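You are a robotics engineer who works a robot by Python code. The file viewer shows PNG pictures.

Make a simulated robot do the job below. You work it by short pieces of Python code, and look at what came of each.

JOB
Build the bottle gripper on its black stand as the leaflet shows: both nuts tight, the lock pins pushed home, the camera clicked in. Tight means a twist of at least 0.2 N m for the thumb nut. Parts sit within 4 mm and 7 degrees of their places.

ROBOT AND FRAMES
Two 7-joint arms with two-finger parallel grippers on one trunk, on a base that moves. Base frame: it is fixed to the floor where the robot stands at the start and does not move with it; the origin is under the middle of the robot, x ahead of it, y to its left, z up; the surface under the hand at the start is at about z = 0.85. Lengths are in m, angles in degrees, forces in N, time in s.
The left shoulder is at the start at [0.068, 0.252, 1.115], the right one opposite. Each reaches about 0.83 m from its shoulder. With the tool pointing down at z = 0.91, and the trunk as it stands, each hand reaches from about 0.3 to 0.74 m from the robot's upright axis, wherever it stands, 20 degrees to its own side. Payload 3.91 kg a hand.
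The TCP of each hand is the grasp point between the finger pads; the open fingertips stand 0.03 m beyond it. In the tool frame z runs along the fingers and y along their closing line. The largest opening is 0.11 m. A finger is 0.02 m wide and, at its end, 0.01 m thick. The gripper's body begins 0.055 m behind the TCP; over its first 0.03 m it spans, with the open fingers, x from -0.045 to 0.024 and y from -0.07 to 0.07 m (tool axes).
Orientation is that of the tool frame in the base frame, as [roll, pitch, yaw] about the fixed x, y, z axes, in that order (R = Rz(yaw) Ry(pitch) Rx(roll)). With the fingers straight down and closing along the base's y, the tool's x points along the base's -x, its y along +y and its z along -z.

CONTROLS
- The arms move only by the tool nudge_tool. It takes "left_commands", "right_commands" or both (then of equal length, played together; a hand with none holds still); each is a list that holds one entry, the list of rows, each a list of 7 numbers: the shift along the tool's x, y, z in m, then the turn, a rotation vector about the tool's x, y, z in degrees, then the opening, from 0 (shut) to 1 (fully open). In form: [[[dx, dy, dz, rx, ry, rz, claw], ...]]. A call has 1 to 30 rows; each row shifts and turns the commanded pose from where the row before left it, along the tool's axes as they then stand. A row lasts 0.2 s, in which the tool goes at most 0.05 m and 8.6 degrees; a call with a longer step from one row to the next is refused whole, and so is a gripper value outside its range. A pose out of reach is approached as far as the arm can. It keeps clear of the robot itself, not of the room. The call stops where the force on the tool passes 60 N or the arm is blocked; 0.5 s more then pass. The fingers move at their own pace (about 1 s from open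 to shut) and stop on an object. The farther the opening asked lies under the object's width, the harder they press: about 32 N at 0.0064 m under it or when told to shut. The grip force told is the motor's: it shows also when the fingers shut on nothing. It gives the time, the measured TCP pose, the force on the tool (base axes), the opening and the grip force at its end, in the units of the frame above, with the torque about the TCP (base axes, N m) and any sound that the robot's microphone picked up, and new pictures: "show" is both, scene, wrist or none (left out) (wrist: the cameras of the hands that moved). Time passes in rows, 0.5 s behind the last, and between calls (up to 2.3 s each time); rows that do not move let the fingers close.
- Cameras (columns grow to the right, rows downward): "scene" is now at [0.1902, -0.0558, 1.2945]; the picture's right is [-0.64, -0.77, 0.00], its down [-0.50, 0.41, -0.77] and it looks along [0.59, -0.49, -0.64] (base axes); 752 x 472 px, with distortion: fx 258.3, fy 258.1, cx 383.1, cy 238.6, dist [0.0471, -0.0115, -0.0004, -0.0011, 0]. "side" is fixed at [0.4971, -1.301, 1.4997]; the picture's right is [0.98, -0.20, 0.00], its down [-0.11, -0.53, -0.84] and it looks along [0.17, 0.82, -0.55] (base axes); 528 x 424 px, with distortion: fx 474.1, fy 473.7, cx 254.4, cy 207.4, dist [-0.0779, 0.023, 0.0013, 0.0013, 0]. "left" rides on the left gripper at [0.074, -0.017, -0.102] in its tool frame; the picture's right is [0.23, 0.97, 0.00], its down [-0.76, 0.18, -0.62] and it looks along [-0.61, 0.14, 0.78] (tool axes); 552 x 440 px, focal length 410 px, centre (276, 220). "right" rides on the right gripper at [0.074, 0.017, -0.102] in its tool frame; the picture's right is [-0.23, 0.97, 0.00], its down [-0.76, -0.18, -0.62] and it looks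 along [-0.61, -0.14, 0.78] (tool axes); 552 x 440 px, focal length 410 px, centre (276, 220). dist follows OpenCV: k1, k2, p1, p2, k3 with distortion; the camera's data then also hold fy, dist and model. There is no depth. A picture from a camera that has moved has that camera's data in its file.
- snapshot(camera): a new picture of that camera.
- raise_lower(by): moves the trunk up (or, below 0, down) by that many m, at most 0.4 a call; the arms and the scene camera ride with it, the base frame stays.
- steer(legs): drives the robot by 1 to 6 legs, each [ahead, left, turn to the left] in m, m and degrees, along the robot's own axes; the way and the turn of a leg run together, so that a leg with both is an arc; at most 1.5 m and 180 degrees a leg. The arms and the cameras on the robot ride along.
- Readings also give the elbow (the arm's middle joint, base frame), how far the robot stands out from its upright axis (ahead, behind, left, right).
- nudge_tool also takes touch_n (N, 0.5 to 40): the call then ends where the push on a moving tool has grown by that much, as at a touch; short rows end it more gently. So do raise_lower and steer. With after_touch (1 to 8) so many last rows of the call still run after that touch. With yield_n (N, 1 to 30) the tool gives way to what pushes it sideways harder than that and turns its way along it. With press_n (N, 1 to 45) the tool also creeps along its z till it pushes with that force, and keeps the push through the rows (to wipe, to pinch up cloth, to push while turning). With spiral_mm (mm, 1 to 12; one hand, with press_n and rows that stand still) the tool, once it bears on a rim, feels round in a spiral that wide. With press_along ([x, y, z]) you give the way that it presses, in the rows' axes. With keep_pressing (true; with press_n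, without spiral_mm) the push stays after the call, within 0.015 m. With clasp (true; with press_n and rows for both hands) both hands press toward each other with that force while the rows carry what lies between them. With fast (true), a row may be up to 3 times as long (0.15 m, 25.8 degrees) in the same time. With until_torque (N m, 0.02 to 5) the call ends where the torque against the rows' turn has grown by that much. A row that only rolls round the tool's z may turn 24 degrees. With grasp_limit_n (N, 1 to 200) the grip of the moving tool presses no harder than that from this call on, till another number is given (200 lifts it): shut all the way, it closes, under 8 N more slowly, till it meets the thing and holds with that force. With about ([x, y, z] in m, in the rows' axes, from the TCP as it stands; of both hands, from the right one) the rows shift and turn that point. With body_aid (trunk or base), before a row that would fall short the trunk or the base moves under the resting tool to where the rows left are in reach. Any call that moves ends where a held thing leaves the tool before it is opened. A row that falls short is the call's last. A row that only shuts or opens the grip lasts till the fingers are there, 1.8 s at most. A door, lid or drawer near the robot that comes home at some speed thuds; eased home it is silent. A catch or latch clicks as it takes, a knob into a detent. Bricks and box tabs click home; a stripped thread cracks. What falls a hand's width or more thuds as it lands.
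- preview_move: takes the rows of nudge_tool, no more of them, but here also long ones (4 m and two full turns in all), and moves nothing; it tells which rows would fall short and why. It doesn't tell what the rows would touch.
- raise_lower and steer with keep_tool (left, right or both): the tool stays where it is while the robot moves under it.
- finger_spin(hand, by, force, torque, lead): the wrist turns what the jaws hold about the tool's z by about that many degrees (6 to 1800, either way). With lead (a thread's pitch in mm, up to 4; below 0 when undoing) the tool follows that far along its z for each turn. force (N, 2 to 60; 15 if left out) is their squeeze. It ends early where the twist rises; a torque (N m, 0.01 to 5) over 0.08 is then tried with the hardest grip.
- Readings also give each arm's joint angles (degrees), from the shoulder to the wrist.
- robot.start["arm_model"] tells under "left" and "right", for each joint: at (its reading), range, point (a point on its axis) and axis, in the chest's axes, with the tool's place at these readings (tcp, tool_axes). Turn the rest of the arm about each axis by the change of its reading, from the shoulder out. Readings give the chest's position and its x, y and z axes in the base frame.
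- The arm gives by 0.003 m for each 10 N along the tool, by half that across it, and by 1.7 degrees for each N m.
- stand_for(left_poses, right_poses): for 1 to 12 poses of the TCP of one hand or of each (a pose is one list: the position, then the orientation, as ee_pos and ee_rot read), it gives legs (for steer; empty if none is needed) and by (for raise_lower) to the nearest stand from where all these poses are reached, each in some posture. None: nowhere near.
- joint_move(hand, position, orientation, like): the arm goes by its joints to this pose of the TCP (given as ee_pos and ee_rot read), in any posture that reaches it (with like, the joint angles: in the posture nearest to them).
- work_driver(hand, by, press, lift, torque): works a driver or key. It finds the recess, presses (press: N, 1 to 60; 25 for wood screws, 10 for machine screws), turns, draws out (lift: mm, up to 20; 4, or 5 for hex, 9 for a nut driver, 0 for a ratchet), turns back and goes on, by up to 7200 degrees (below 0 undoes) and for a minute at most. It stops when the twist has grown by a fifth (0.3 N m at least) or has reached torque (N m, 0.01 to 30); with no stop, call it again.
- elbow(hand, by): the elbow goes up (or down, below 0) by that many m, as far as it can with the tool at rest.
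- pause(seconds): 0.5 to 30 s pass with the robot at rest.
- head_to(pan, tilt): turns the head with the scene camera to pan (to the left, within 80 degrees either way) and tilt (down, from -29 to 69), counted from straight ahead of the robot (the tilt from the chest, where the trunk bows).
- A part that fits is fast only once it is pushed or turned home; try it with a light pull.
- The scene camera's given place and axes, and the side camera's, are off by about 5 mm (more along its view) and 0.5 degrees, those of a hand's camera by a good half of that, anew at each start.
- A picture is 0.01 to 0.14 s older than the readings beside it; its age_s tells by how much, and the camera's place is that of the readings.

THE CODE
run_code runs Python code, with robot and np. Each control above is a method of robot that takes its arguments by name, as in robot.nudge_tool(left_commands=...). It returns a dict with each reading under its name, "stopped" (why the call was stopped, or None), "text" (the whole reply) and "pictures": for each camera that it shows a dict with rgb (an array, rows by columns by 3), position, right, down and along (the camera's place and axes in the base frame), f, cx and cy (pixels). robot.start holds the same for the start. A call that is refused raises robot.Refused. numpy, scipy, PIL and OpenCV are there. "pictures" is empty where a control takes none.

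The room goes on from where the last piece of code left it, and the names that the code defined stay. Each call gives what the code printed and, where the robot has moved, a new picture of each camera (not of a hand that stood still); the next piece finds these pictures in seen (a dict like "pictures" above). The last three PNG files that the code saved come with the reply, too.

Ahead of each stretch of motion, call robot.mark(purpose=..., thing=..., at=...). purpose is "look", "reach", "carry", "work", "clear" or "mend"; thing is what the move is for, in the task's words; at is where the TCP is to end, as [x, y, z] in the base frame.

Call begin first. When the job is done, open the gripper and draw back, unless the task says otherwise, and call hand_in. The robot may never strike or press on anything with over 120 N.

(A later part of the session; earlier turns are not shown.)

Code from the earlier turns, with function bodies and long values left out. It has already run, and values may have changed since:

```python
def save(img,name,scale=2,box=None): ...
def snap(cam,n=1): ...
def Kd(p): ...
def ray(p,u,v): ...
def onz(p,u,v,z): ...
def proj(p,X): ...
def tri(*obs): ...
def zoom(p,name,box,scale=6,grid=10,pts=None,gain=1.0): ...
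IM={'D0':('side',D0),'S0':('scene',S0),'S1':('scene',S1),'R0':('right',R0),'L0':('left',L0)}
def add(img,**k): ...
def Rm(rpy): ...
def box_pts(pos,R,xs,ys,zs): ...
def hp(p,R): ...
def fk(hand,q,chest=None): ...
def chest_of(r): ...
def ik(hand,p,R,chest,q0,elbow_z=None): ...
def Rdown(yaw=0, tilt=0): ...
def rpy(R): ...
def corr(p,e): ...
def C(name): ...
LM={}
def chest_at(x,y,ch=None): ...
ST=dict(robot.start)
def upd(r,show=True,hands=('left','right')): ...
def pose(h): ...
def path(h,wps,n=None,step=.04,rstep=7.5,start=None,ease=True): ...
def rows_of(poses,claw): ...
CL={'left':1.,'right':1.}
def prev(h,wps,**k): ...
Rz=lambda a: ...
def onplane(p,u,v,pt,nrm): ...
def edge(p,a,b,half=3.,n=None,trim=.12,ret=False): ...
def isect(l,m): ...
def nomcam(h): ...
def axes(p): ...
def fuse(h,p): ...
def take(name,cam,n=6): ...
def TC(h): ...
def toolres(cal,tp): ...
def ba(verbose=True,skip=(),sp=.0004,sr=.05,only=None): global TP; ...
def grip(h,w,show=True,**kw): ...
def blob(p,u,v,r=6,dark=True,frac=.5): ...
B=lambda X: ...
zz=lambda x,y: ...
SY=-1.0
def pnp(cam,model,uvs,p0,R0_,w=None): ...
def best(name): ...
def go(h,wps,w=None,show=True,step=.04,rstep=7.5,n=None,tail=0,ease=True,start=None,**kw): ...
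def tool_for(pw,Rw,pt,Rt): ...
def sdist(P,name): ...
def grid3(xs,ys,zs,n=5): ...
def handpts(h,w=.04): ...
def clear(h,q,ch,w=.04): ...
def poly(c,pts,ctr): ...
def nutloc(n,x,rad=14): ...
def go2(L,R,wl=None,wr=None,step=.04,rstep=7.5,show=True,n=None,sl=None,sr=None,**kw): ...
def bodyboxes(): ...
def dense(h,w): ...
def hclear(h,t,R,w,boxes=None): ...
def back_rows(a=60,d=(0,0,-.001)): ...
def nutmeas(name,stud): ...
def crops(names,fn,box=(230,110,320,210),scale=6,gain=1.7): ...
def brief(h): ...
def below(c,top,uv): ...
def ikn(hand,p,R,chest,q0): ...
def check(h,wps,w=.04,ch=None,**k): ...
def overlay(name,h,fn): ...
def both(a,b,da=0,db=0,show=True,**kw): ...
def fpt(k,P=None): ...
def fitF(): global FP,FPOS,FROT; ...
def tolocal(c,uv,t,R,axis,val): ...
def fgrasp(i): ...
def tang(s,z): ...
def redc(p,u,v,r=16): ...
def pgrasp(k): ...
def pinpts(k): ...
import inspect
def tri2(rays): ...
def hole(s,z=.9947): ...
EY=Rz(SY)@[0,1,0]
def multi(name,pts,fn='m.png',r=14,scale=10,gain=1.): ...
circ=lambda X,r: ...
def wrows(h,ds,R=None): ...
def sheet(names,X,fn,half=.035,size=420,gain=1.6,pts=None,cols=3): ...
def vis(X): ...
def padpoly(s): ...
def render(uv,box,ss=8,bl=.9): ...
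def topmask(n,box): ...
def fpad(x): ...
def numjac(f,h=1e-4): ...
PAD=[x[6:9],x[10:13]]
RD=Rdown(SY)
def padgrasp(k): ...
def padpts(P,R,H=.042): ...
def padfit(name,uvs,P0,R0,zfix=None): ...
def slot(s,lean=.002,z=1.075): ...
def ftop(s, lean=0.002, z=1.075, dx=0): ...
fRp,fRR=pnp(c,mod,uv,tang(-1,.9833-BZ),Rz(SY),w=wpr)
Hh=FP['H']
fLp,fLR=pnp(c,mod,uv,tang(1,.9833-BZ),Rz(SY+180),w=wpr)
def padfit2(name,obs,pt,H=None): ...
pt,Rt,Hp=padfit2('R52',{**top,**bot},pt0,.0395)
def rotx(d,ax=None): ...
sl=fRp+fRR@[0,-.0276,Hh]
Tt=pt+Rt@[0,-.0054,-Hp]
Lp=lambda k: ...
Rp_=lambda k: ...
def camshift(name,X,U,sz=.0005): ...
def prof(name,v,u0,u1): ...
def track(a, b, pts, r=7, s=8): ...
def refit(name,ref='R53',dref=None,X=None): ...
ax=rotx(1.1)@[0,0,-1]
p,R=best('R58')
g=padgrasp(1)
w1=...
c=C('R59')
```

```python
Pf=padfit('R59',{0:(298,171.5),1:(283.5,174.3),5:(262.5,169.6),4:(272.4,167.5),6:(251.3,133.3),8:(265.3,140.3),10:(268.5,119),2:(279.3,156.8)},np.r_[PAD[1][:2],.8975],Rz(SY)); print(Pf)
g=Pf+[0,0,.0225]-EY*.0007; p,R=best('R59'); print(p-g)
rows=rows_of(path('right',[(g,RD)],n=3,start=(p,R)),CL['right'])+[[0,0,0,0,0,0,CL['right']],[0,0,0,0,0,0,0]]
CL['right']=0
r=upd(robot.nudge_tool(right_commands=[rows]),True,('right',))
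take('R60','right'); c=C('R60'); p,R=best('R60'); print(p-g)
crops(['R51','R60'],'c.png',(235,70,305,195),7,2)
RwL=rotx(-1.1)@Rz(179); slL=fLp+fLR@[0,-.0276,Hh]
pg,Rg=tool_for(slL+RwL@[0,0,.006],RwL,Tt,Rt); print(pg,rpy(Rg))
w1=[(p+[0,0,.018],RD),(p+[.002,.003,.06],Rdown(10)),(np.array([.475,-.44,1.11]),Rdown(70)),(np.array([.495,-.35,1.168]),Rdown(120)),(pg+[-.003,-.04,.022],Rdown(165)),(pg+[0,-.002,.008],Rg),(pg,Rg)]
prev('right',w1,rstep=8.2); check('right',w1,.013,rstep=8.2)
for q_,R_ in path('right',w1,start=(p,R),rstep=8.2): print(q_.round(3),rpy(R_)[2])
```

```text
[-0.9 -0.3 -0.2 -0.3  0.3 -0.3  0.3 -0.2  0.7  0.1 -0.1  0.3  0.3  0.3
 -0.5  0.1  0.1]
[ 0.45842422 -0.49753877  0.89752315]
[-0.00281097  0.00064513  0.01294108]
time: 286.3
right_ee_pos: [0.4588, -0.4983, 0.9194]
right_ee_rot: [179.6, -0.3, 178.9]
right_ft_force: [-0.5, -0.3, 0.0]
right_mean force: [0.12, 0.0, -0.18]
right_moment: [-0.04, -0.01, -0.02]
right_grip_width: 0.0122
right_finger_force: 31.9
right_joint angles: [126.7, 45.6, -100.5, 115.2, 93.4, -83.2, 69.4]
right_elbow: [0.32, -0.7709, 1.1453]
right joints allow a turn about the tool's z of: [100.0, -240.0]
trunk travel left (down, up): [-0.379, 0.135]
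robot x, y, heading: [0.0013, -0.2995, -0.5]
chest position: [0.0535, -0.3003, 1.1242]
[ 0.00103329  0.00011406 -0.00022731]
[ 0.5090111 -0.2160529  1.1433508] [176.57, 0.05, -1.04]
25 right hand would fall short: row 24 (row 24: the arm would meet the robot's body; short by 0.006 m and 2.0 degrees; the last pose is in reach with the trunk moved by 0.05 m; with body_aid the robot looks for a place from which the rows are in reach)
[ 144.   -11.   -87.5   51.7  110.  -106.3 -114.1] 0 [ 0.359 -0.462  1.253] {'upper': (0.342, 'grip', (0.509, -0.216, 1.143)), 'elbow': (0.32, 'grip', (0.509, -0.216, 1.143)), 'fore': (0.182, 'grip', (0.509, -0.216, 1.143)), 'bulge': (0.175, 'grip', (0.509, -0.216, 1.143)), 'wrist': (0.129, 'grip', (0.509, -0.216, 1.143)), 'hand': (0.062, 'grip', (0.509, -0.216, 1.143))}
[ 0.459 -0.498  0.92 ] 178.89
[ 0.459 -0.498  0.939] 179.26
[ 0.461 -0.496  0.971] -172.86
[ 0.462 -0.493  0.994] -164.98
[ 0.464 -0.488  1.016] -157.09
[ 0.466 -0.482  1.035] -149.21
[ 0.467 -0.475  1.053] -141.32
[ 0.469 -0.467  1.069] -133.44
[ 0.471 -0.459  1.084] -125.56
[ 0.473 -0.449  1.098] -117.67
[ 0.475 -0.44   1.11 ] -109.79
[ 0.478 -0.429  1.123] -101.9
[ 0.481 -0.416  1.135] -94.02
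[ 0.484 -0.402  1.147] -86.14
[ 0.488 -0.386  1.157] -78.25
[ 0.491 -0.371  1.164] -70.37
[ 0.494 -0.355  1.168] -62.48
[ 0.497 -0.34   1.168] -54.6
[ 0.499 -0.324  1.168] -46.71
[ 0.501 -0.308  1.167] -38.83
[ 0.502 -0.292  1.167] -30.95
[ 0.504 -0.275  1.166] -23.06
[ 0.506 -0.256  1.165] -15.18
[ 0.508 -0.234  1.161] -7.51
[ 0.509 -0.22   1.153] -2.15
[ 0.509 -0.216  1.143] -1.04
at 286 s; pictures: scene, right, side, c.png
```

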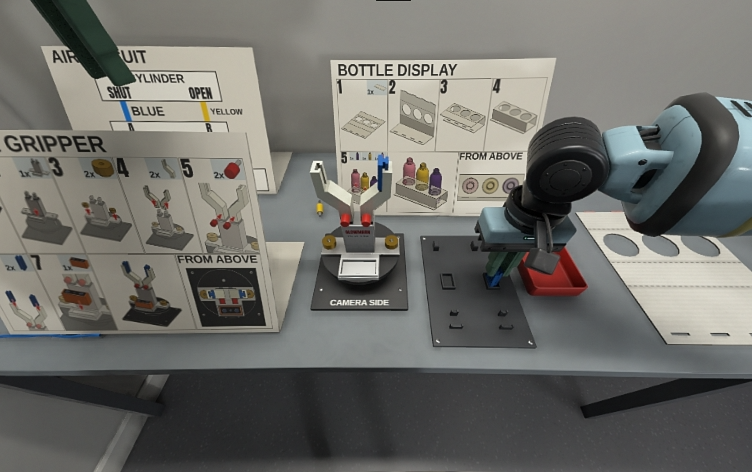

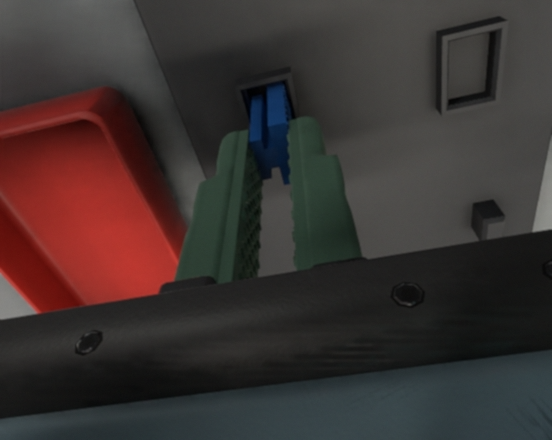

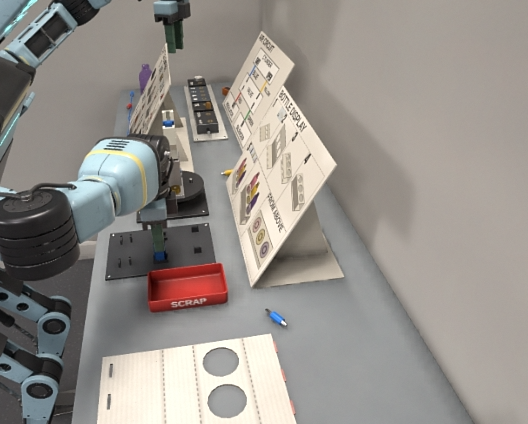

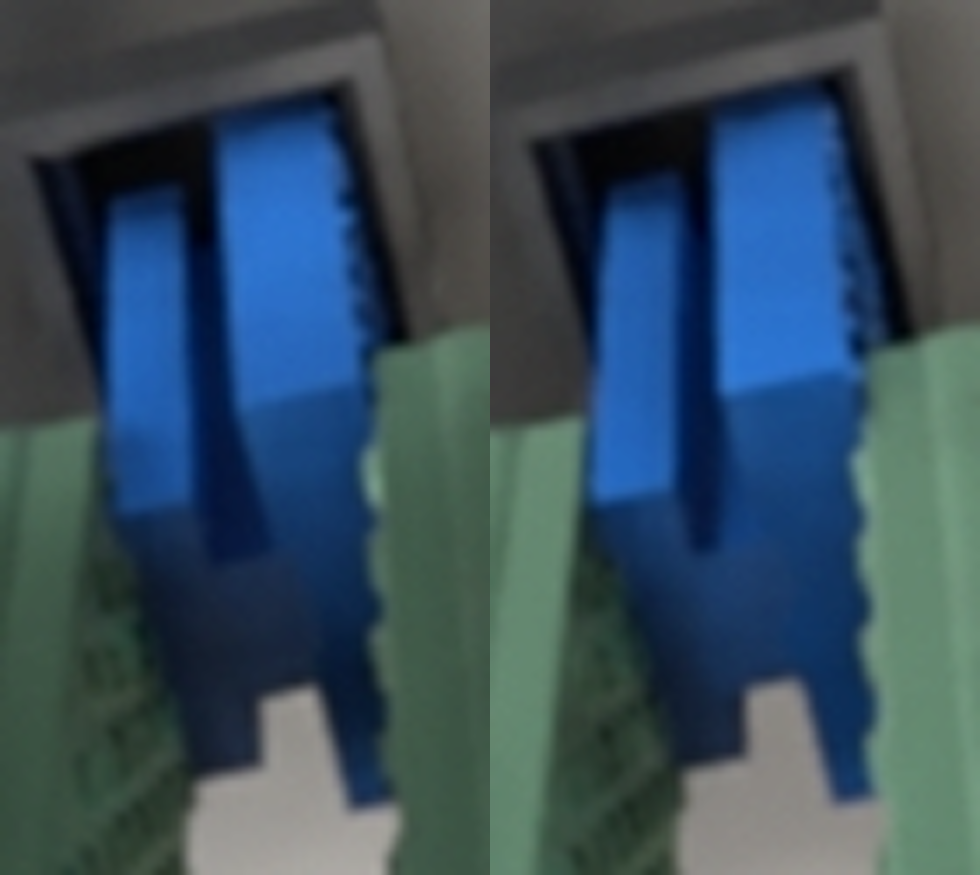

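```python
print([j['range'] for j in robot.start['arm_model']['right']['joints']] if 'joints' in robot.start['arm_model']['right'] else robot.start['arm_model']['right'])
for roll in(-3.4,-1.2):
  Rg=rotx(roll)@Rdown(179); pg=np.array([.509,-.2165+(.0025 if roll<-2 else 0)-.002,1.1433])
  w1=[(p+[0,0,.018],RD),(p+[.002,.003,.06],Rdown(10)),(np.array([.475,-.44,1.11]),Rdown(70)),(np.array([.495,-.35,1.165]),Rdown(120)),(pg+[-.003,-.04,.02],Rdown(165)),(pg+[0,-.002,.006],Rg),(pg,Rg)]
  prev('right',w1,rstep=8.2)
  prev('right',w1+[(pg+[0,0,-.038],Rg)],rstep=8.2)
  prev('right',w1+[(pg+[0,.01,0],Rg),(pg+[0,.01,-.038],Rg)],rstep=8.2)
  prev('right',w1+[(pg+[0,.03,0],Rg),(pg+[0,.03,-.038],Rg)],rstep=8.2)
```

```text
{'at': [51.61, 110.46, 6.57, 123.28, 123.44, -103.29, 34.22], 'range': [[-66.0, 170.0], [-23.0, 147.0], [-147.0, 147.0], [2.0, 144.0], [-164.0, 164.0], [-115.0, 115.0], [-172.0, 172.0]], 'point': [[0.02, -0.182, 0.0], [0.02, -0.252, 0.0], [-0.0074, -0.3455, 0.0217], [-0.0552, -0.5626, 0.0976], [0.0053, -0.5316, 0.1747], [0.1298, -0.4172, 0.2974], [0.1561, -0.4172, 0.2492]], 'axis': [[0.0, -1.0, 0.0], [-0.621, 0.0, -0.7838], [-0.274, -0.9369, 0.2171], [-0.8006, 0.3473, 0.4884], [0.5959, 0.5475, 0.5874], [0.494, -0.8267, 0.2694], [0.4792, 0.0003, -0.8777]], 'slides': [False, False, False, False, False, False, False], 'tcp': [0.2208, -0.4172, 0.1307], 'tool_axes': [[-0.8777, -0.0004, -0.4792], [-0.0005, 1.0, 0.0001], [0.4792, 0.0003, -0.8777]]}
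25 right hand would fall short: row 24, 25 (row 24: the arm would meet the robot's body; short by 0.004 m and 1.0 degrees; the last pose is in reach with the trunk moved by 0.05 m; with body_aid the robot looks for a place from which the rows are in reach)
26 right hand would fall short: row 24 (row 24: the arm would meet the robot's body; short by 0.009 m and 3.0 degrees; another posture of the arm reaches the last pose; with body_aid the robot looks for a place from which the rows are in reach)
26 right hand would fall short: row 24 (row 24: the arm would meet the robot's body; short by 0.016 m and 3.0 degrees; the last pose is in reach with the trunk moved by 0.05 m; with body_aid the robot looks for a place from which the rows are in reach)
26 right hand would fall short: row 23, 24 (row 23: the arm would meet the robot's body; short by 0.004 m and 1.0 degrees; the last pose is in reach with the trunk moved by 0.1 m; with body_aid the robot looks for a place from which the rows are in reach)
25 every row is in reach
25 every row is in reach
26 right hand would fall short: row 24 (row 24: the arm would meet the robot's body; short by 0.006 m and 1.0 degrees; another posture of the arm reaches the last pose; with body_aid the robot looks for a place from which the rows are in reach)
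26 right hand would fall short: row 24 (row 24: the arm would meet the robot's body; short by 0.027 m and 1.0 degrees; the last pose is in reach with the trunk moved by 0.05 m; with body_aid the robot looks for a place from which the rows are in reach)
at 286 s; pictures: scene, side
```

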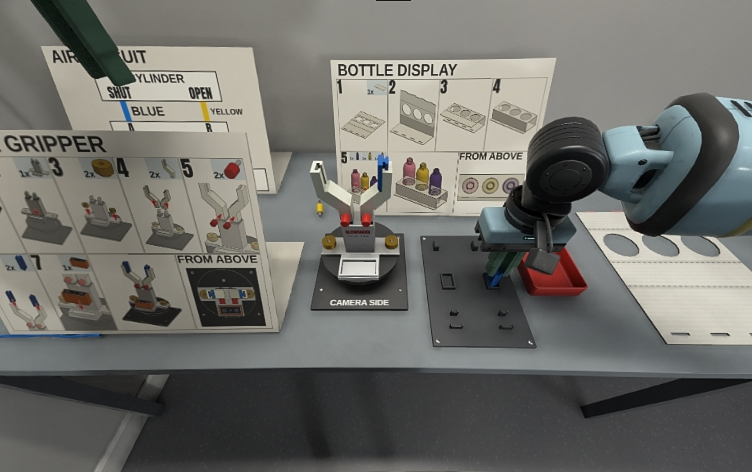

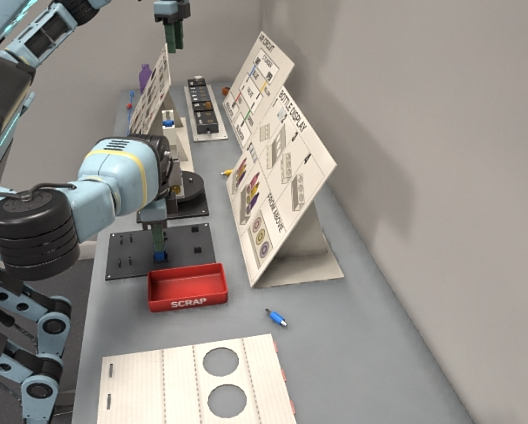

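```python
Rg=rotx(-3.4)@Rdown(179); pg=np.array([.509,-.2165,1.1433])
w1=[(p+[0,0,.018],RD),(p+[.002,.003,.06],Rdown(10)),(np.array([.475,-.44,1.11]),Rdown(70)),(np.array([.495,-.35,1.165]),Rdown(120)),(pg+[-.003,-.04,.02],Rdown(165)),(pg+[0,-.002,.006],Rg),(pg,Rg)]
pl,Rl=pose('left'); print(pl,ST['left_joint angles'],ST['left_elbow'])
for ext in(0,.03):
    rr=rows_of(path('right',w1+([(pg+[0,ext,0],Rg)] if ext else []),rstep=8.2),0)
    ll=rows_of(path('left',[(pl+[0,.12,0],Rl)],n=len(rr)),CL['left'])
    print(robot.preview_move(left_commands=[ll],right_commands=[rr])['text'])
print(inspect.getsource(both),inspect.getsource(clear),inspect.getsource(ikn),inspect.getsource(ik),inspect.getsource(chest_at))
```

```text
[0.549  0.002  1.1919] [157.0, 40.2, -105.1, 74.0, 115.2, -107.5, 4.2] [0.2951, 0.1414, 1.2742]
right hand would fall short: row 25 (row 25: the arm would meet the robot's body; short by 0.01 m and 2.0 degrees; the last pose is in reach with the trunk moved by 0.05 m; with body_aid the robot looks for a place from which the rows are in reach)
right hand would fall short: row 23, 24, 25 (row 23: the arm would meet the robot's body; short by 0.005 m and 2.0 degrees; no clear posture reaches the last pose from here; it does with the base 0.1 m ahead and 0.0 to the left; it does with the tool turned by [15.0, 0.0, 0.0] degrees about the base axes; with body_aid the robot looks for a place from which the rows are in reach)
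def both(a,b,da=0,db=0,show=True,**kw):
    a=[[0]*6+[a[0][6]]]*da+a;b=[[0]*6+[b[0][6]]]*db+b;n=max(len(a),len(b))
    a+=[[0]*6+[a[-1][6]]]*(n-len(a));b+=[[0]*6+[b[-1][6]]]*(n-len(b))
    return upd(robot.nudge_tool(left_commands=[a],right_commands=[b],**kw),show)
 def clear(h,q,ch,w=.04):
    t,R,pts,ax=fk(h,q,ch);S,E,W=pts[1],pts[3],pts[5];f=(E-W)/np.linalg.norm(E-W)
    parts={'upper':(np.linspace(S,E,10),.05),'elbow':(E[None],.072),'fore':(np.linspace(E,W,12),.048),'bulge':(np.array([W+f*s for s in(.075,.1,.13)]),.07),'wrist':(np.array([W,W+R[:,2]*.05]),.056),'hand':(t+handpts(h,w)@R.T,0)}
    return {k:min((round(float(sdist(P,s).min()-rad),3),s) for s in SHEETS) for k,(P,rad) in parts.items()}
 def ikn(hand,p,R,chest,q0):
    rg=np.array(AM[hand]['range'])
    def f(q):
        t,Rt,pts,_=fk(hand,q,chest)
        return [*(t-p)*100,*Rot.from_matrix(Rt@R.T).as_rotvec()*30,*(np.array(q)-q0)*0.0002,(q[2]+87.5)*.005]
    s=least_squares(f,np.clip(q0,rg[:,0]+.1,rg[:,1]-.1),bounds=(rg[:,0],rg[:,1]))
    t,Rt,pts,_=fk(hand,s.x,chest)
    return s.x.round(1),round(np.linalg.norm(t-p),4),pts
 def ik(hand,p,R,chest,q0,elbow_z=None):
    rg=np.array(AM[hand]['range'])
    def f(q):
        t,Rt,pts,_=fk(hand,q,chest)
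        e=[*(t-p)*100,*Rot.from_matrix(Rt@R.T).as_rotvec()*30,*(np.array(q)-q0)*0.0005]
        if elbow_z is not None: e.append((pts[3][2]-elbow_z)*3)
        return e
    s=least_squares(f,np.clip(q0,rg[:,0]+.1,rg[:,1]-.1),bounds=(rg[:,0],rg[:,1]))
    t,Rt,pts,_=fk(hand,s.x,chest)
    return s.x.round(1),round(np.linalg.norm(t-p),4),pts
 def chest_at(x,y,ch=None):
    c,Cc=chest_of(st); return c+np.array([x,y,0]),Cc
at 286 s; pictures: scene, side
```

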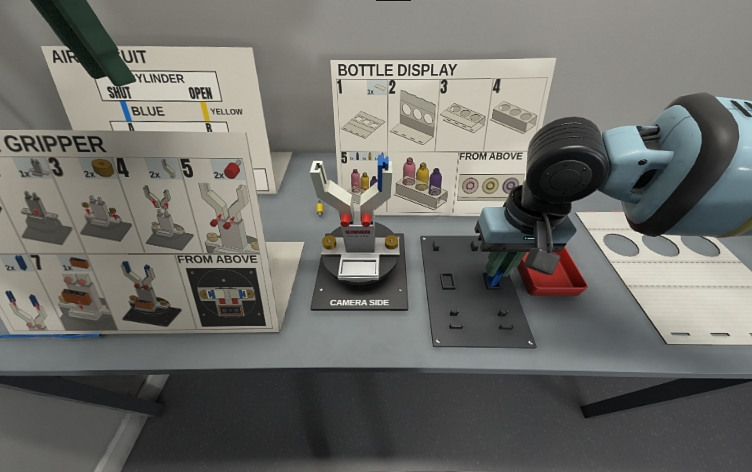

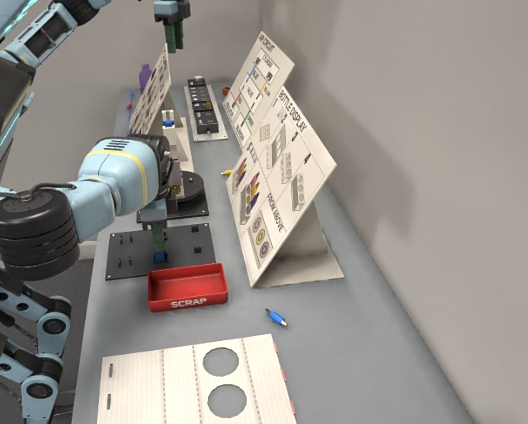

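```python
p,R=best('R60')
Rg=rotx(-2.2)@Rdown(179); pm=np.array([.508,-.3175,1.165])
robot.mark(purpose='carry',thing='blue pad',at=[.508,-.218,1.108])
w1=[(p+[0,0,.018],RD),(p+[.002,.003,.06],Rdown(10)),(np.array([.478,-.45,1.11]),Rdown(80)),(np.array([.497,-.38,1.160]),Rdown(140)),(pm,Rg)]
prev('right',w1,rstep=8.3)
r=go('right',w1,start='R60',rstep=8.3,show=False); brief('right')
if r['stopped'] is None and abs(pose('right')[0][2]-1.165)<.005:
    r=upd(robot.steer(legs=[[-.0009,.10,0]]),True,('right',))
take('R61','right'); take('S17','scene'); take('D11','side')
c=C('R61'); p,R=best('R61'); print(p,rpy(R))
zoom(IM['R61'][1],'c.png',(225,0,365,195),5.5,pts=None,gain=1.3)
```

```text
24 every row is in reach
291.5 [0.5061, -0.317, 1.1647] [177.8, -0.5, -0.9] F [-0.1, 0.3, -0.1] M [-0.01, -0.02, 0.01] 0.0122 32.5 None []
time: 293.3
right_ee_pos: [0.5078, -0.2185, 1.1636]
right_ee_rot: [177.8, 0.0, -1.0]
right_ft_force: [0.4, -0.4, -0.1]
right_moment: [0.0, 0.0, 0.01]
right_grip_width: 0.0122
right_finger_force: 32.3
right_joint angles: [145.7, 7.8, -87.1, 71.5, 113.0, -106.2, -112.5]
right_elbow: [0.3661, -0.4694, 1.2652]
trunk travel left (down, up): [-0.378, 0.136]
robot x, y, heading: [0.0065, -0.2055, -0.6]
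chest position: [0.0548, -0.2014, 1.124]
[ 0.50748304 -0.21883249  1.16308943] [177.76, -0.02, -0.96]
at 293 s; pictures: scene, right, left, side, c.png
```

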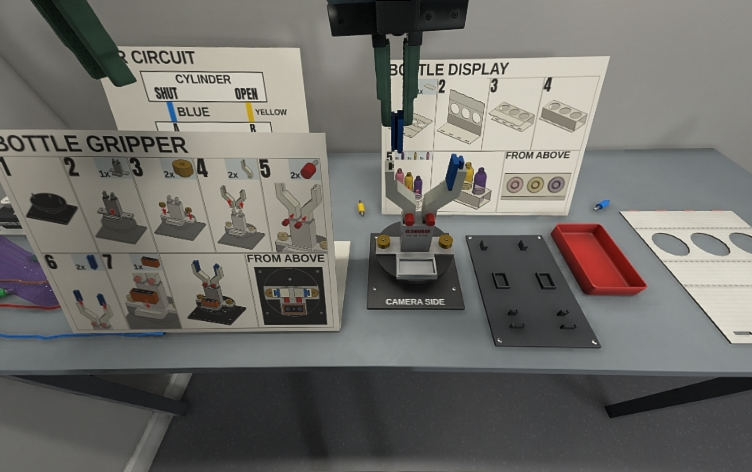

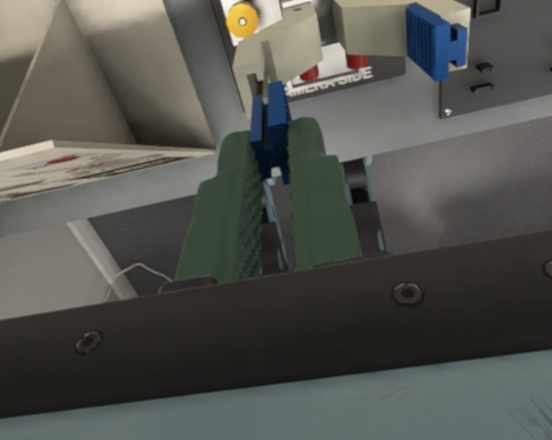

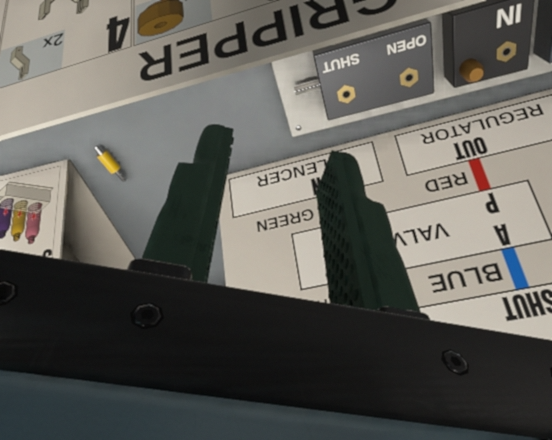

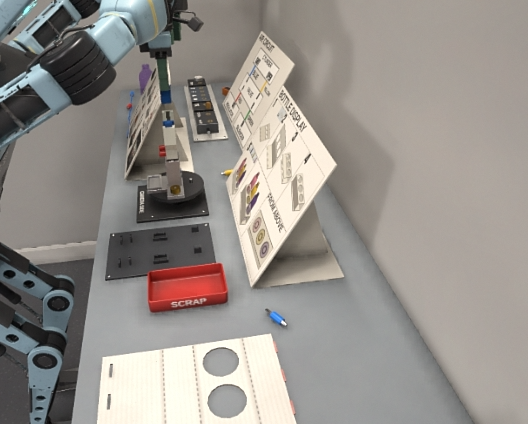

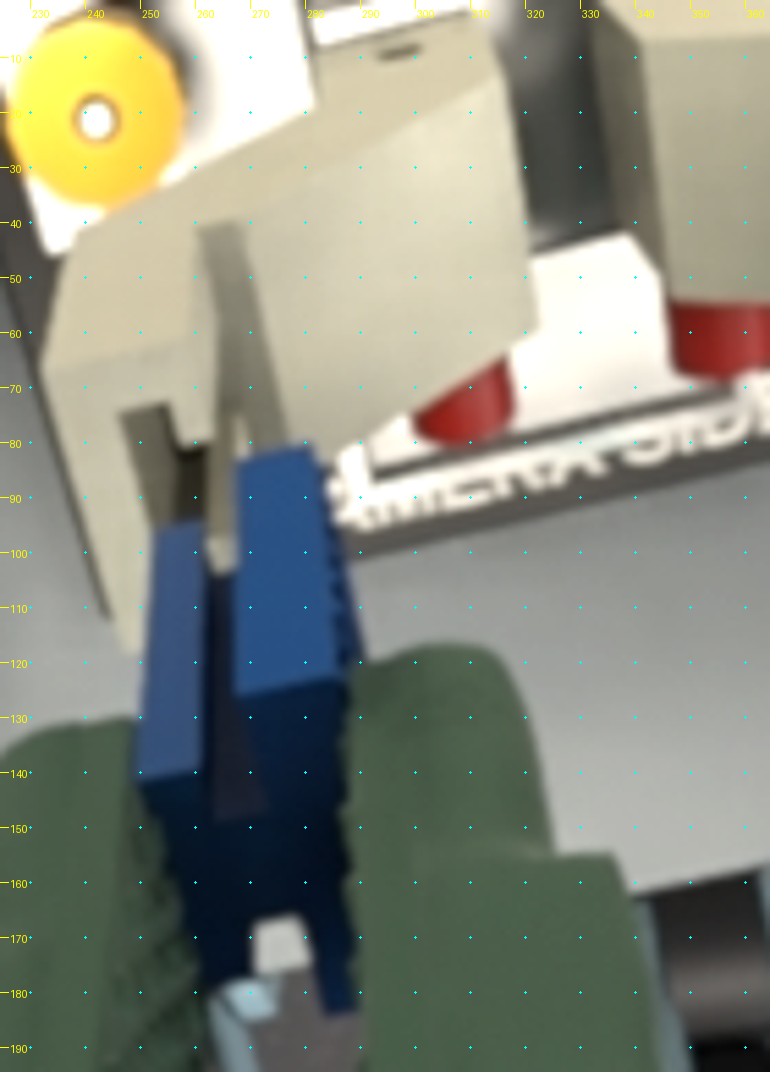

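```python
multi('R61',[LM['studL'],LM['tA']]+[Lp(k) for k in('6f','6b','2b')],r=10,scale=11)
zoom(IM['R61'][1],'c.png',(225,35,305,125),12,pts=None,gain=1.1,grid=5)
zoom(IM['R61'][1],'b.png',(240,115,300,195),12,pts=None,gain=2.5,grid=5)
```

```text
at 293 s; pictures: m.png, c.png, b.png
```

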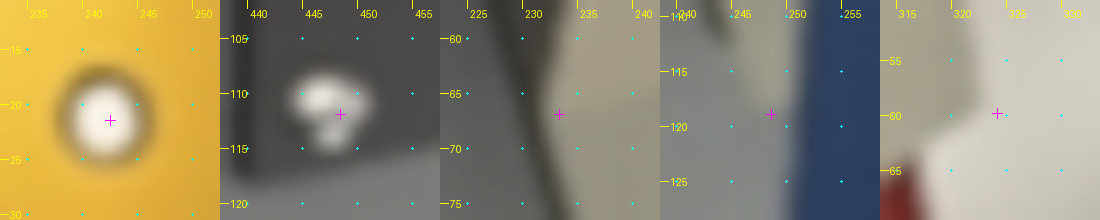

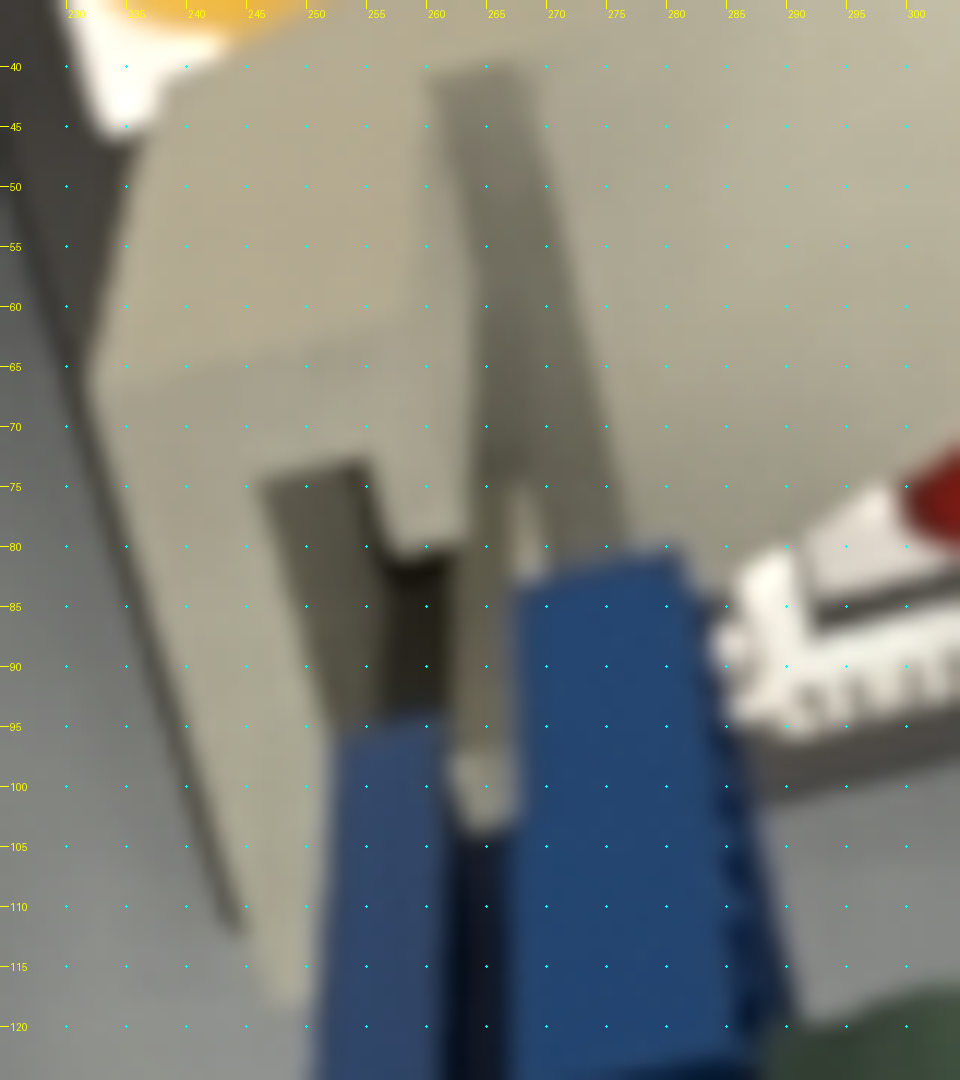

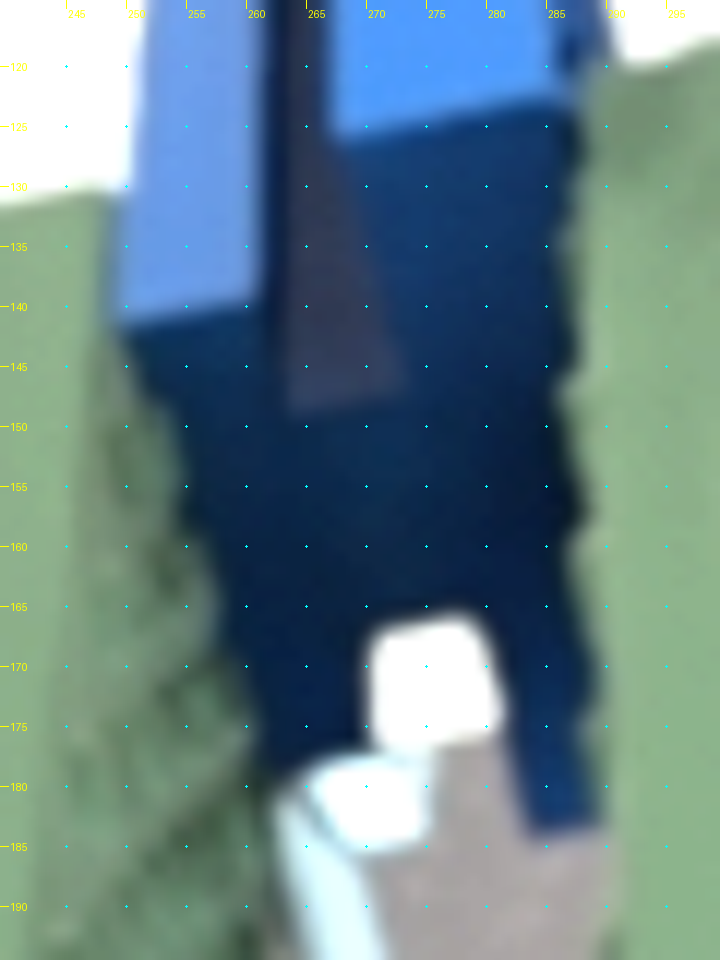

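```python
Ls=lambda x,y:fLp+fLR@[x,y,Hh]
XL=[Ls(-.013,-.0349),Ls(-.0083,-.0298),Ls(-.0083,-.0254),Ls(-.0042,-.0254),Ls(-.0042,-.0225),Lp('4f'),Lp('3f'),Ls(.013,-.0349),Lp('2b')]
d61=camshift('R61',XL,[(231.6,66.8),(245.8,74.3),(255.3,72.2),(257.3,81.2),(263.2,79.8),(260,41),(268.3,39.3),(247,119),(322.8,59.3)]); print(d61)
obs={1:(283.3,184.9),5:(261.7,179.3),4:(271.5,177.3),6:(249.2,142),7:(260.7,139.6),8:(263.3,149),9:(273.3,147),2:(279,165.7),10:(267,126.5),11:(285,122.6),22:(267.2,83.3),23:(281,80.2),18:(252.2,96),19:(261.3,93.7)}
ptB,RtB,Hp=padfit2('R61',obs,np.array([0,.0005,.0223]),.0395)
TtB=ptB+RtB@[0,-.0054,-Hp]
p,R=best('R61'); p=p+d61
print('T foot - slot',(fLR.T@(p+R@TtB-slL)*1e3).round(2),rpy(Rz(180).T@R@RtB))
RwL=rotx(-1.0)@Rz(179)
pg,Rg=tool_for(slL+RwL@[0,0,.003],RwL,TtB,RtB); print(pg-p,rpy(Rg))
for v in(100,101,102): print(v,prof('D11',v,156,176))
print(proj(C('D11'),[p+R@(ptB+RtB@[x,.003,-Hp+.008]) for x in(-.012,.012)]))
zoom(IM['D11'][1],'d.png',(150,85,190,135),16,grid=5)
```

```text
[ 0.7  0.4 -0.   0.3 -0.4  0.2 -0.2 -0.3 -0.1 -0.3 -0.5  0.1 -0.2 -0.4
  0.5 -0.3  0.3  0.5 -0.1 -0.3 -0.2]
[-0.00023498 -0.00068445 -0.00021287]
[ 0.1 -0.3 -0.5  0.6  0.4  0.3  0.3 -0.4  0.1 -0.6  0.4  0.2 -0.   0.1
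 -0.5  0.8  0.7 -0.2 -0.9 -0.   0.  -0.4 -0.4 -0.5  0.1  0.3  0.3  0.4
  0.4  0.  -0.  -0. ] 
 [ 0.69  0.77 22.72] [ 1.01  0.22 -0.05] 0.03949410390988758
T foot - slot [ 0.63  3.44 26.08] [1.23, 0.23, -0.9]
[ 0.00083907  0.00264114 -0.0231641 ] [177.99, 0.21, -1.06]
100 [179. 165. 180. 196. 178.  59.  44.  50.  50.  51.  52.  52.  51.  48.
  47.  93. 122. 125. 123. 124.]
101 [172. 168. 185. 192. 188.  66.  41.  48.  51.  54.  53.  51.  49.  46.
  48.  88. 108. 123. 123. 124.]
102 [159. 180. 187. 191. 194. 100.  46.  47.  48.  49.  52.  52.  51.  51.
  56.  92. 109. 114. 123. 124.]
[[170.56373772  99.09206566]
 [160.25142962  99.93687116]]
at 293 s; pictures: d.png
```

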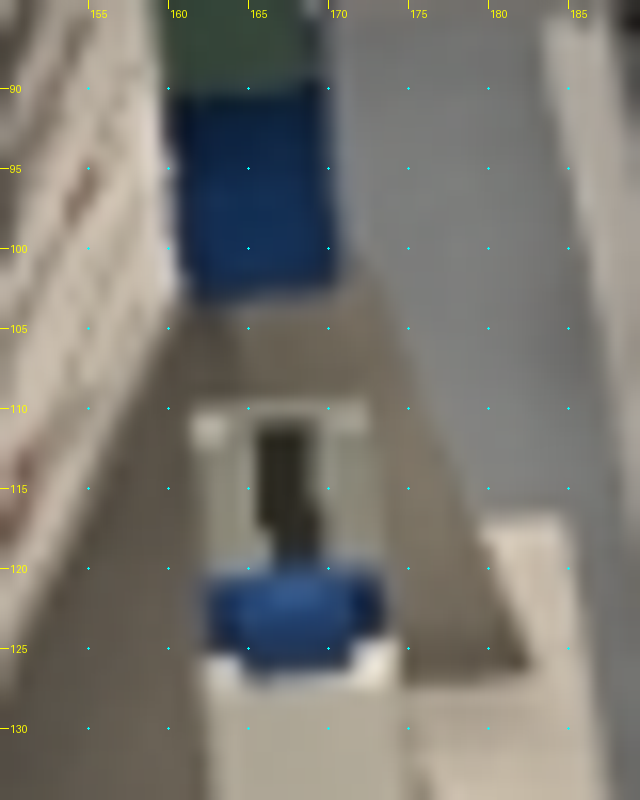

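```python
r=go('right',[(pg,Rg)],start=(p,R),n=4,tail=1,show=False); brief('right')
take('R62','right'); take('D12','side')
XT=[Ls(-.013,-.0349),Lp('4f'),Lp('2b'),Lp('8f'),Lp('7f'),Lp('2f'),Rp_('2b'),Rp_('2f')]
d62=refit('R62','R61',d61,XT); p,R=best('R62'); p=p+d62
print(d62,'T foot - slot',(fLR.T@(p+R@TtB-slL)*1e3).round(2),rpy(Rz(180).T@R@RtB))
zoom(IM['R62'][1],'c.png',(225,45,305,135),12,pts=proj(C('R62'),np.array(XL)-d62),gain=1.1,grid=5)
for v in(106,107,108): print(v,prof('D12',v,156,176))
print(proj(C('D12'),[p+R@(ptB+RtB@[x,.003,-Hp+.008]) for x in(-.012,.012)]))
```

```text
294.4 [0.5074, -0.2165, 1.14] [177.9, 0.0, -1.0] F [0.3, -0.6, 0.5] M [0.01, 0.0, -0.01] 0.0122 32.1 None []
[-0.7  4.3 -0.6 -2.1 -0.1 -2.6  1.1 -3.   0.9  2.8 -0.3  0.9  0.1 -1.5
  0.3 -0.2  0.8]
[ 0.00080709 -0.00056685  0.00102718] T foot - slot [-0.32  0.56  4.55] [1.21, 0.21, -1.0]
106 [183. 169. 170. 125.  90.  74.  61.  46.  48.  49.  51.  50.  50.  50.
  48.  48.  81. 113. 109. 121.]
107 [179. 168. 151. 101.  77.  76.  67.  50.  50.  51.  52.  52.  51.  52.
  51.  50.  80. 114. 110. 114.]
108 [169. 169. 130.  88.  76.  77.  72.  53.  51.  51.  52.  50.  51.  51.
  52.  51.  70. 113. 111. 113.]
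[[171.77236504 107.40098637]
 [161.58381379 108.24733027]]
at 294 s; pictures: scene, right, side, c.png
```

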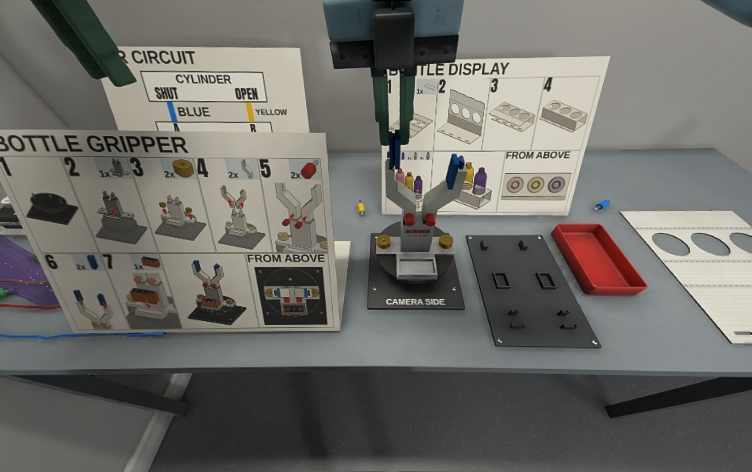

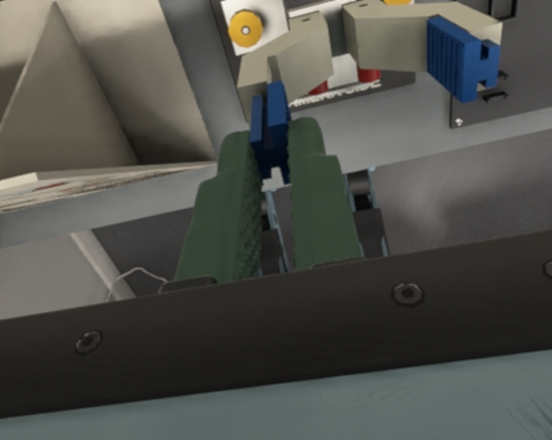

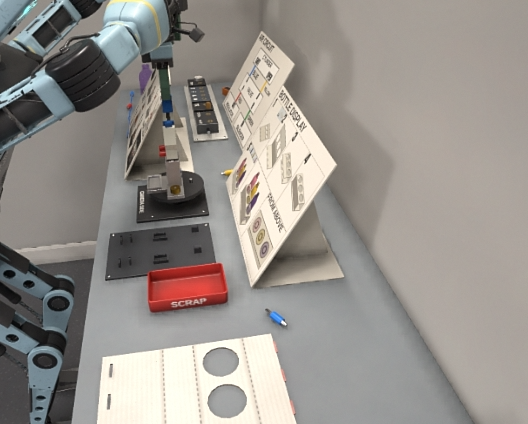

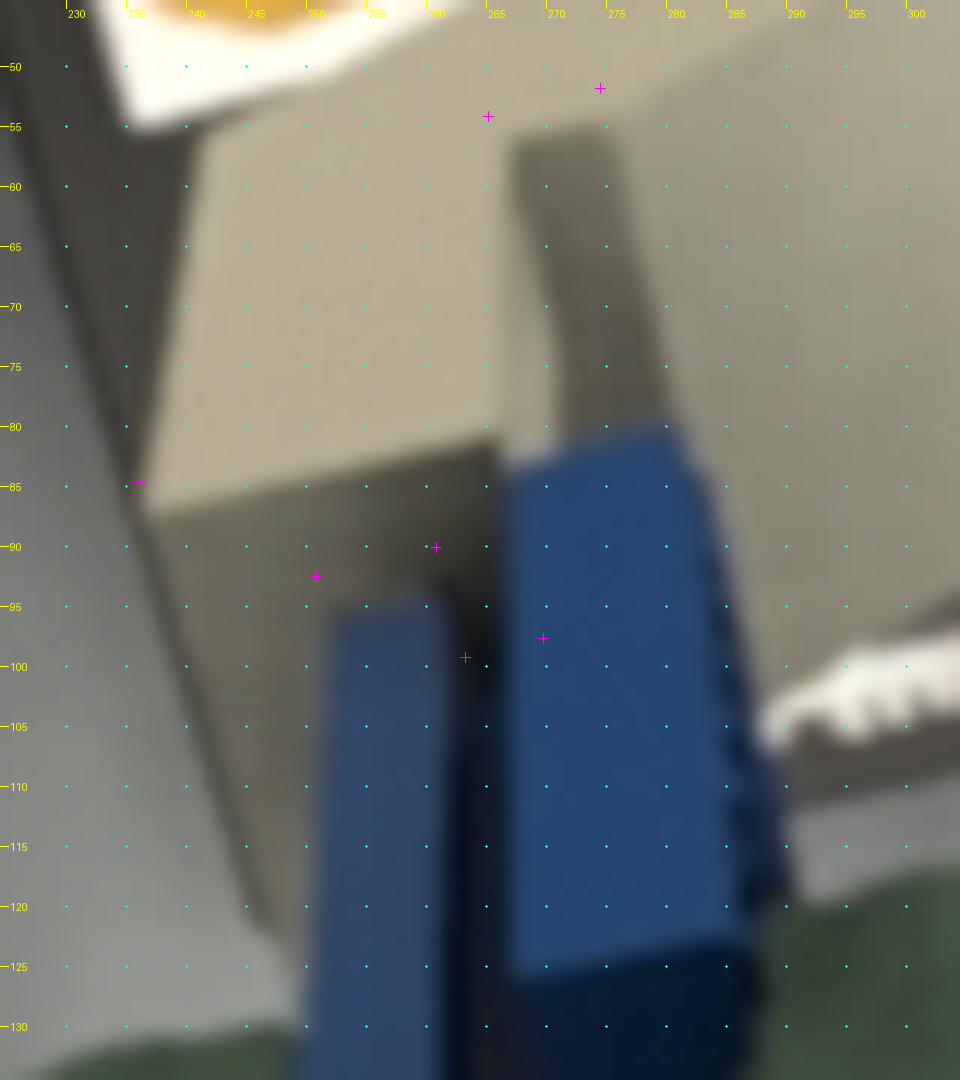

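```python
XM=[Ls(-.013,-.0349),Ls(-.013,-.0225),Lp('4f'),Lp('3f')]
d62=camshift('R62',XM,[(236.1,87.7),(266,80.5),(266.6,56.4),(275.5,54.4)],sz=.0004); p,R=best('R62'); p=p+d62
print(d62,'T foot - slot',(fLR.T@(p+R@TtB-slL)*1e3).round(2),rpy(Rz(180).T@R@RtB))
print(proj(C('D12'),[p+R@(ptB+RtB@[x,.003,-Hp+.008]) for x in(-.012,.012)]))
def bprof(name,v,u0,u1):
    a=IM[name][1]['rgb'].astype(float)[v,u0:u1]; m=np.clip((a[:,2]-a[:,0]+10)/60,0,1); return (m*np.arange(u0,u1)).sum()/m.sum(), m.sum()
print([np.round(bprof('D12',v,156,176),2) for v in(106,107,108,109)],[np.round(bprof('D11',v,156,176),2) for v in(98,99,100,101)])
for v in(114,115,116): print(v,prof('D12',v,158,178))
print(proj(C('D12'),[fLp+fLR@[x,-.0225,Hh-.01] for x in(-.013,-.0042,.0042,.013)]))
```

```text
[ 0.9 -0.2 -0.3  0.1 -0.6  0.2 -0.1 -0.2  0.6 -0.2 -0.3]
[ 0.00158148 -0.00039905 -0.00025253] T foot - slot [-1.09  0.35  3.28] [1.21, 0.21, -1.0]
[[172.14741745 107.85687774]
 [161.96787205 108.70347773]]
[array([166.84,  10.15]), array([166.93,  10.25]), array([167.05,  10.33]), array([167.13,  10.28])] [array([166.22,  10.77]), array([166.24,  10.67]), array([166.24,  10.57]), array([166.21,  10.12])]
114 [ 79.  81.  81.  81.  92. 106. 111. 116.  31.  18.  22.  63. 109. 108.
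 106. 114. 114. 116. 116. 115.]
115 [ 79.  81.  81.  82.  93. 108. 113. 118.  32.  21.  25.  65. 110. 109.
 107. 114. 112. 114. 116. 115.]
116 [ 80.  81.  82.  83.  93. 110. 113. 118.  32.  23.  26.  49. 101. 113.
 111. 114. 110. 113. 115. 115.]
[[172.90060412 115.80306201]
 [169.21676179 116.09217275]
 [165.69447192 116.3695183 ]
 [161.99835826 116.66150918]]
at 294 s; pictures: none, as the robot has not moved
```

```python
dv=fLR@[.0010,-.00035,-.002]
r=upd(robot.nudge_tool(right_commands=[wrows('right',[dv*.6,dv*.4,[0,0,0]],R)]),False,('right',)); brief('right')
take('R63','right')
XM2=[Ls(-.013,-.0349),Lp('4f'),Lp('3f'),Lp('7f'),Lp('8f'),Lp('2f'),Lp('2b')]
d63=refit('R63','R62',d62,XM2); p,R=best('R63'); p=p+d63
print(d63,'T foot - slot',(fLR.T@(p+R@TtB-slL)*1e3).round(2),rpy(Rz(180).T@R@RtB))
crops(['R62','R63'],'b.png',(228,45,298,125),8,1.4)
```

```text
295.1 [0.5073, -0.2165, 1.1388] [177.9, 0.0, -1.0] F [0.0, 0.1, -0.7] M [0.0, 0.0, 0.0] 0.0122 32.5 None []
[ 0.1  0.2 -0.2  0.4 -0.1  0.3  0.1 -0.9  0.2  0.3 -0.1 -0.2  0.1 -0.2
  0.2 -0.1 -0. ]
[ 4.17359477e-04 -2.53946592e-04 -4.02816997e-05] T foot - slot [0.34 0.12 2.26] [1.15, 0.28, -0.94]
at 295 s; pictures: scene, side, b.png
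```

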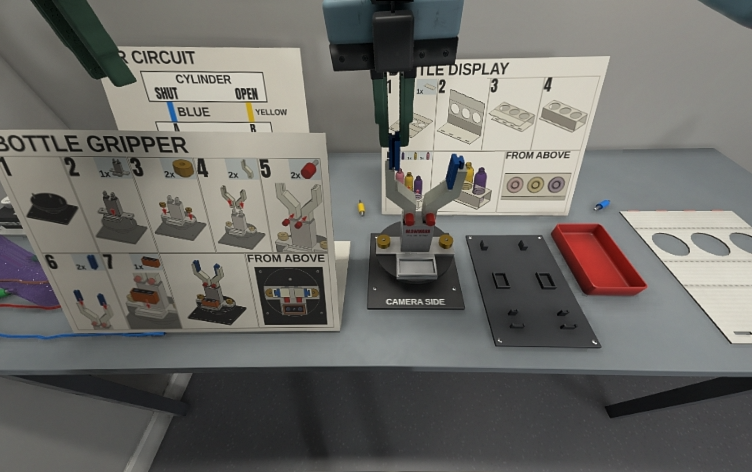

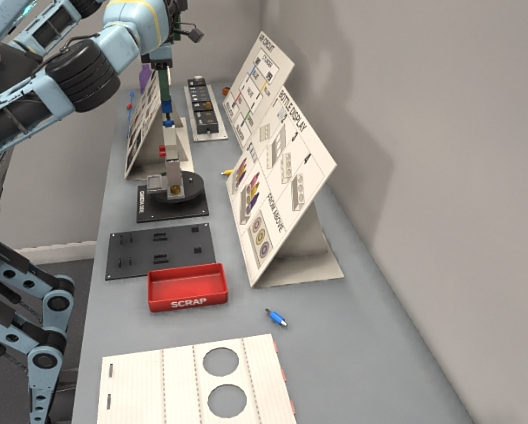

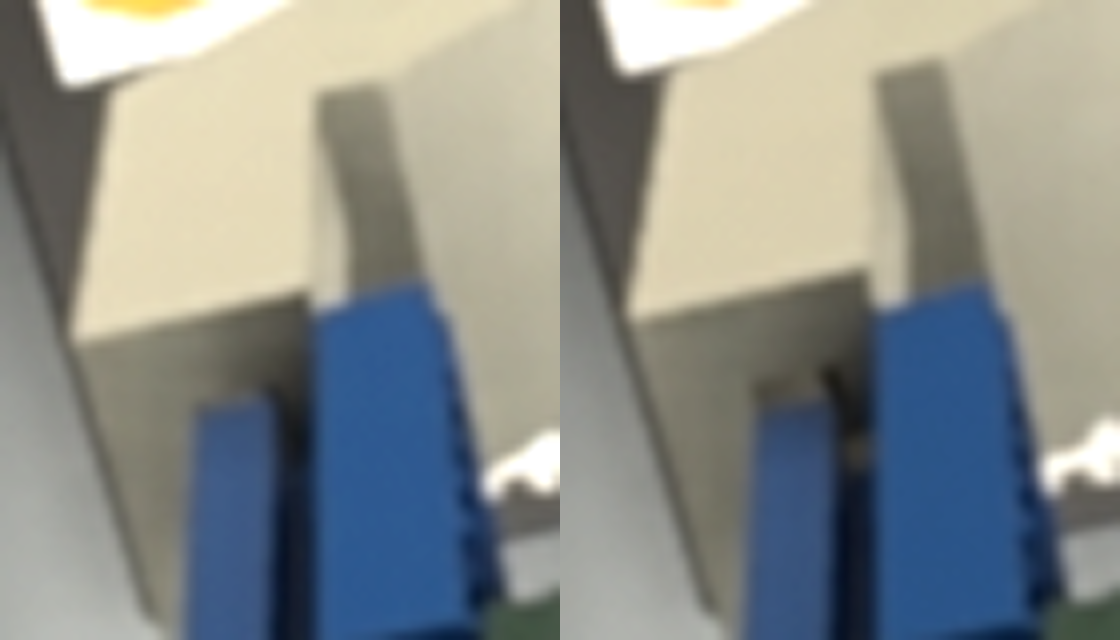

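```python
ax=rotx(-1.0)@[0,0,-1]
ds=[fLR@[-.0003,-.0001,-.001]]+[ax*.001]*4+[ax*.003]*9+[ax*.0015]*5
r=upd(robot.nudge_tool(right_commands=[wrows('right',ds,R)],touch_n=4),True,('right',))
take('R64','right'); take('S18','scene'); p,R=best('R64'); print((fLR.T@(p+R@TtB-slL)*1e3).round(2))
crops(['R57','R64'],'b.png',(228,60,308,195),6,1.4)
zoom(IM['S18'][1],'a.png',(370,140,480,235),9,grid=10)
```

```text
time: 299.0
right_ee_pos: [0.5069, -0.2176, 1.1062]
right_ee_rot: [178.0, 0.0, -1.0]
right_ft_force: [0.9, -0.8, 1.4]
right_moment: [-0.08, -0.01, -0.01]
right_grip_width: 0.0122
right_finger_force: 32.1
right_joint angles: [140.8, 9.9, -89.0, 78.7, 109.9, -100.6, -109.1]
right_elbow: [0.3768, -0.4854, 1.239]
right joints allow a turn about the tool's z of: [300.0, -60.0]
trunk travel left (down, up): [-0.378, 0.136]
robot x, y, heading: [0.0065, -0.2053, -0.6]
chest position: [0.0548, -0.2017, 1.1238]
stopped in row 17 (right hand): the force on the tool changed by as much as was asked; the commanded pose now lies on the row's line, as far along as the tool got
[  1.51   0.1  -29.98]
at 299 s; pictures: scene, right, side, b.png, a.png
```

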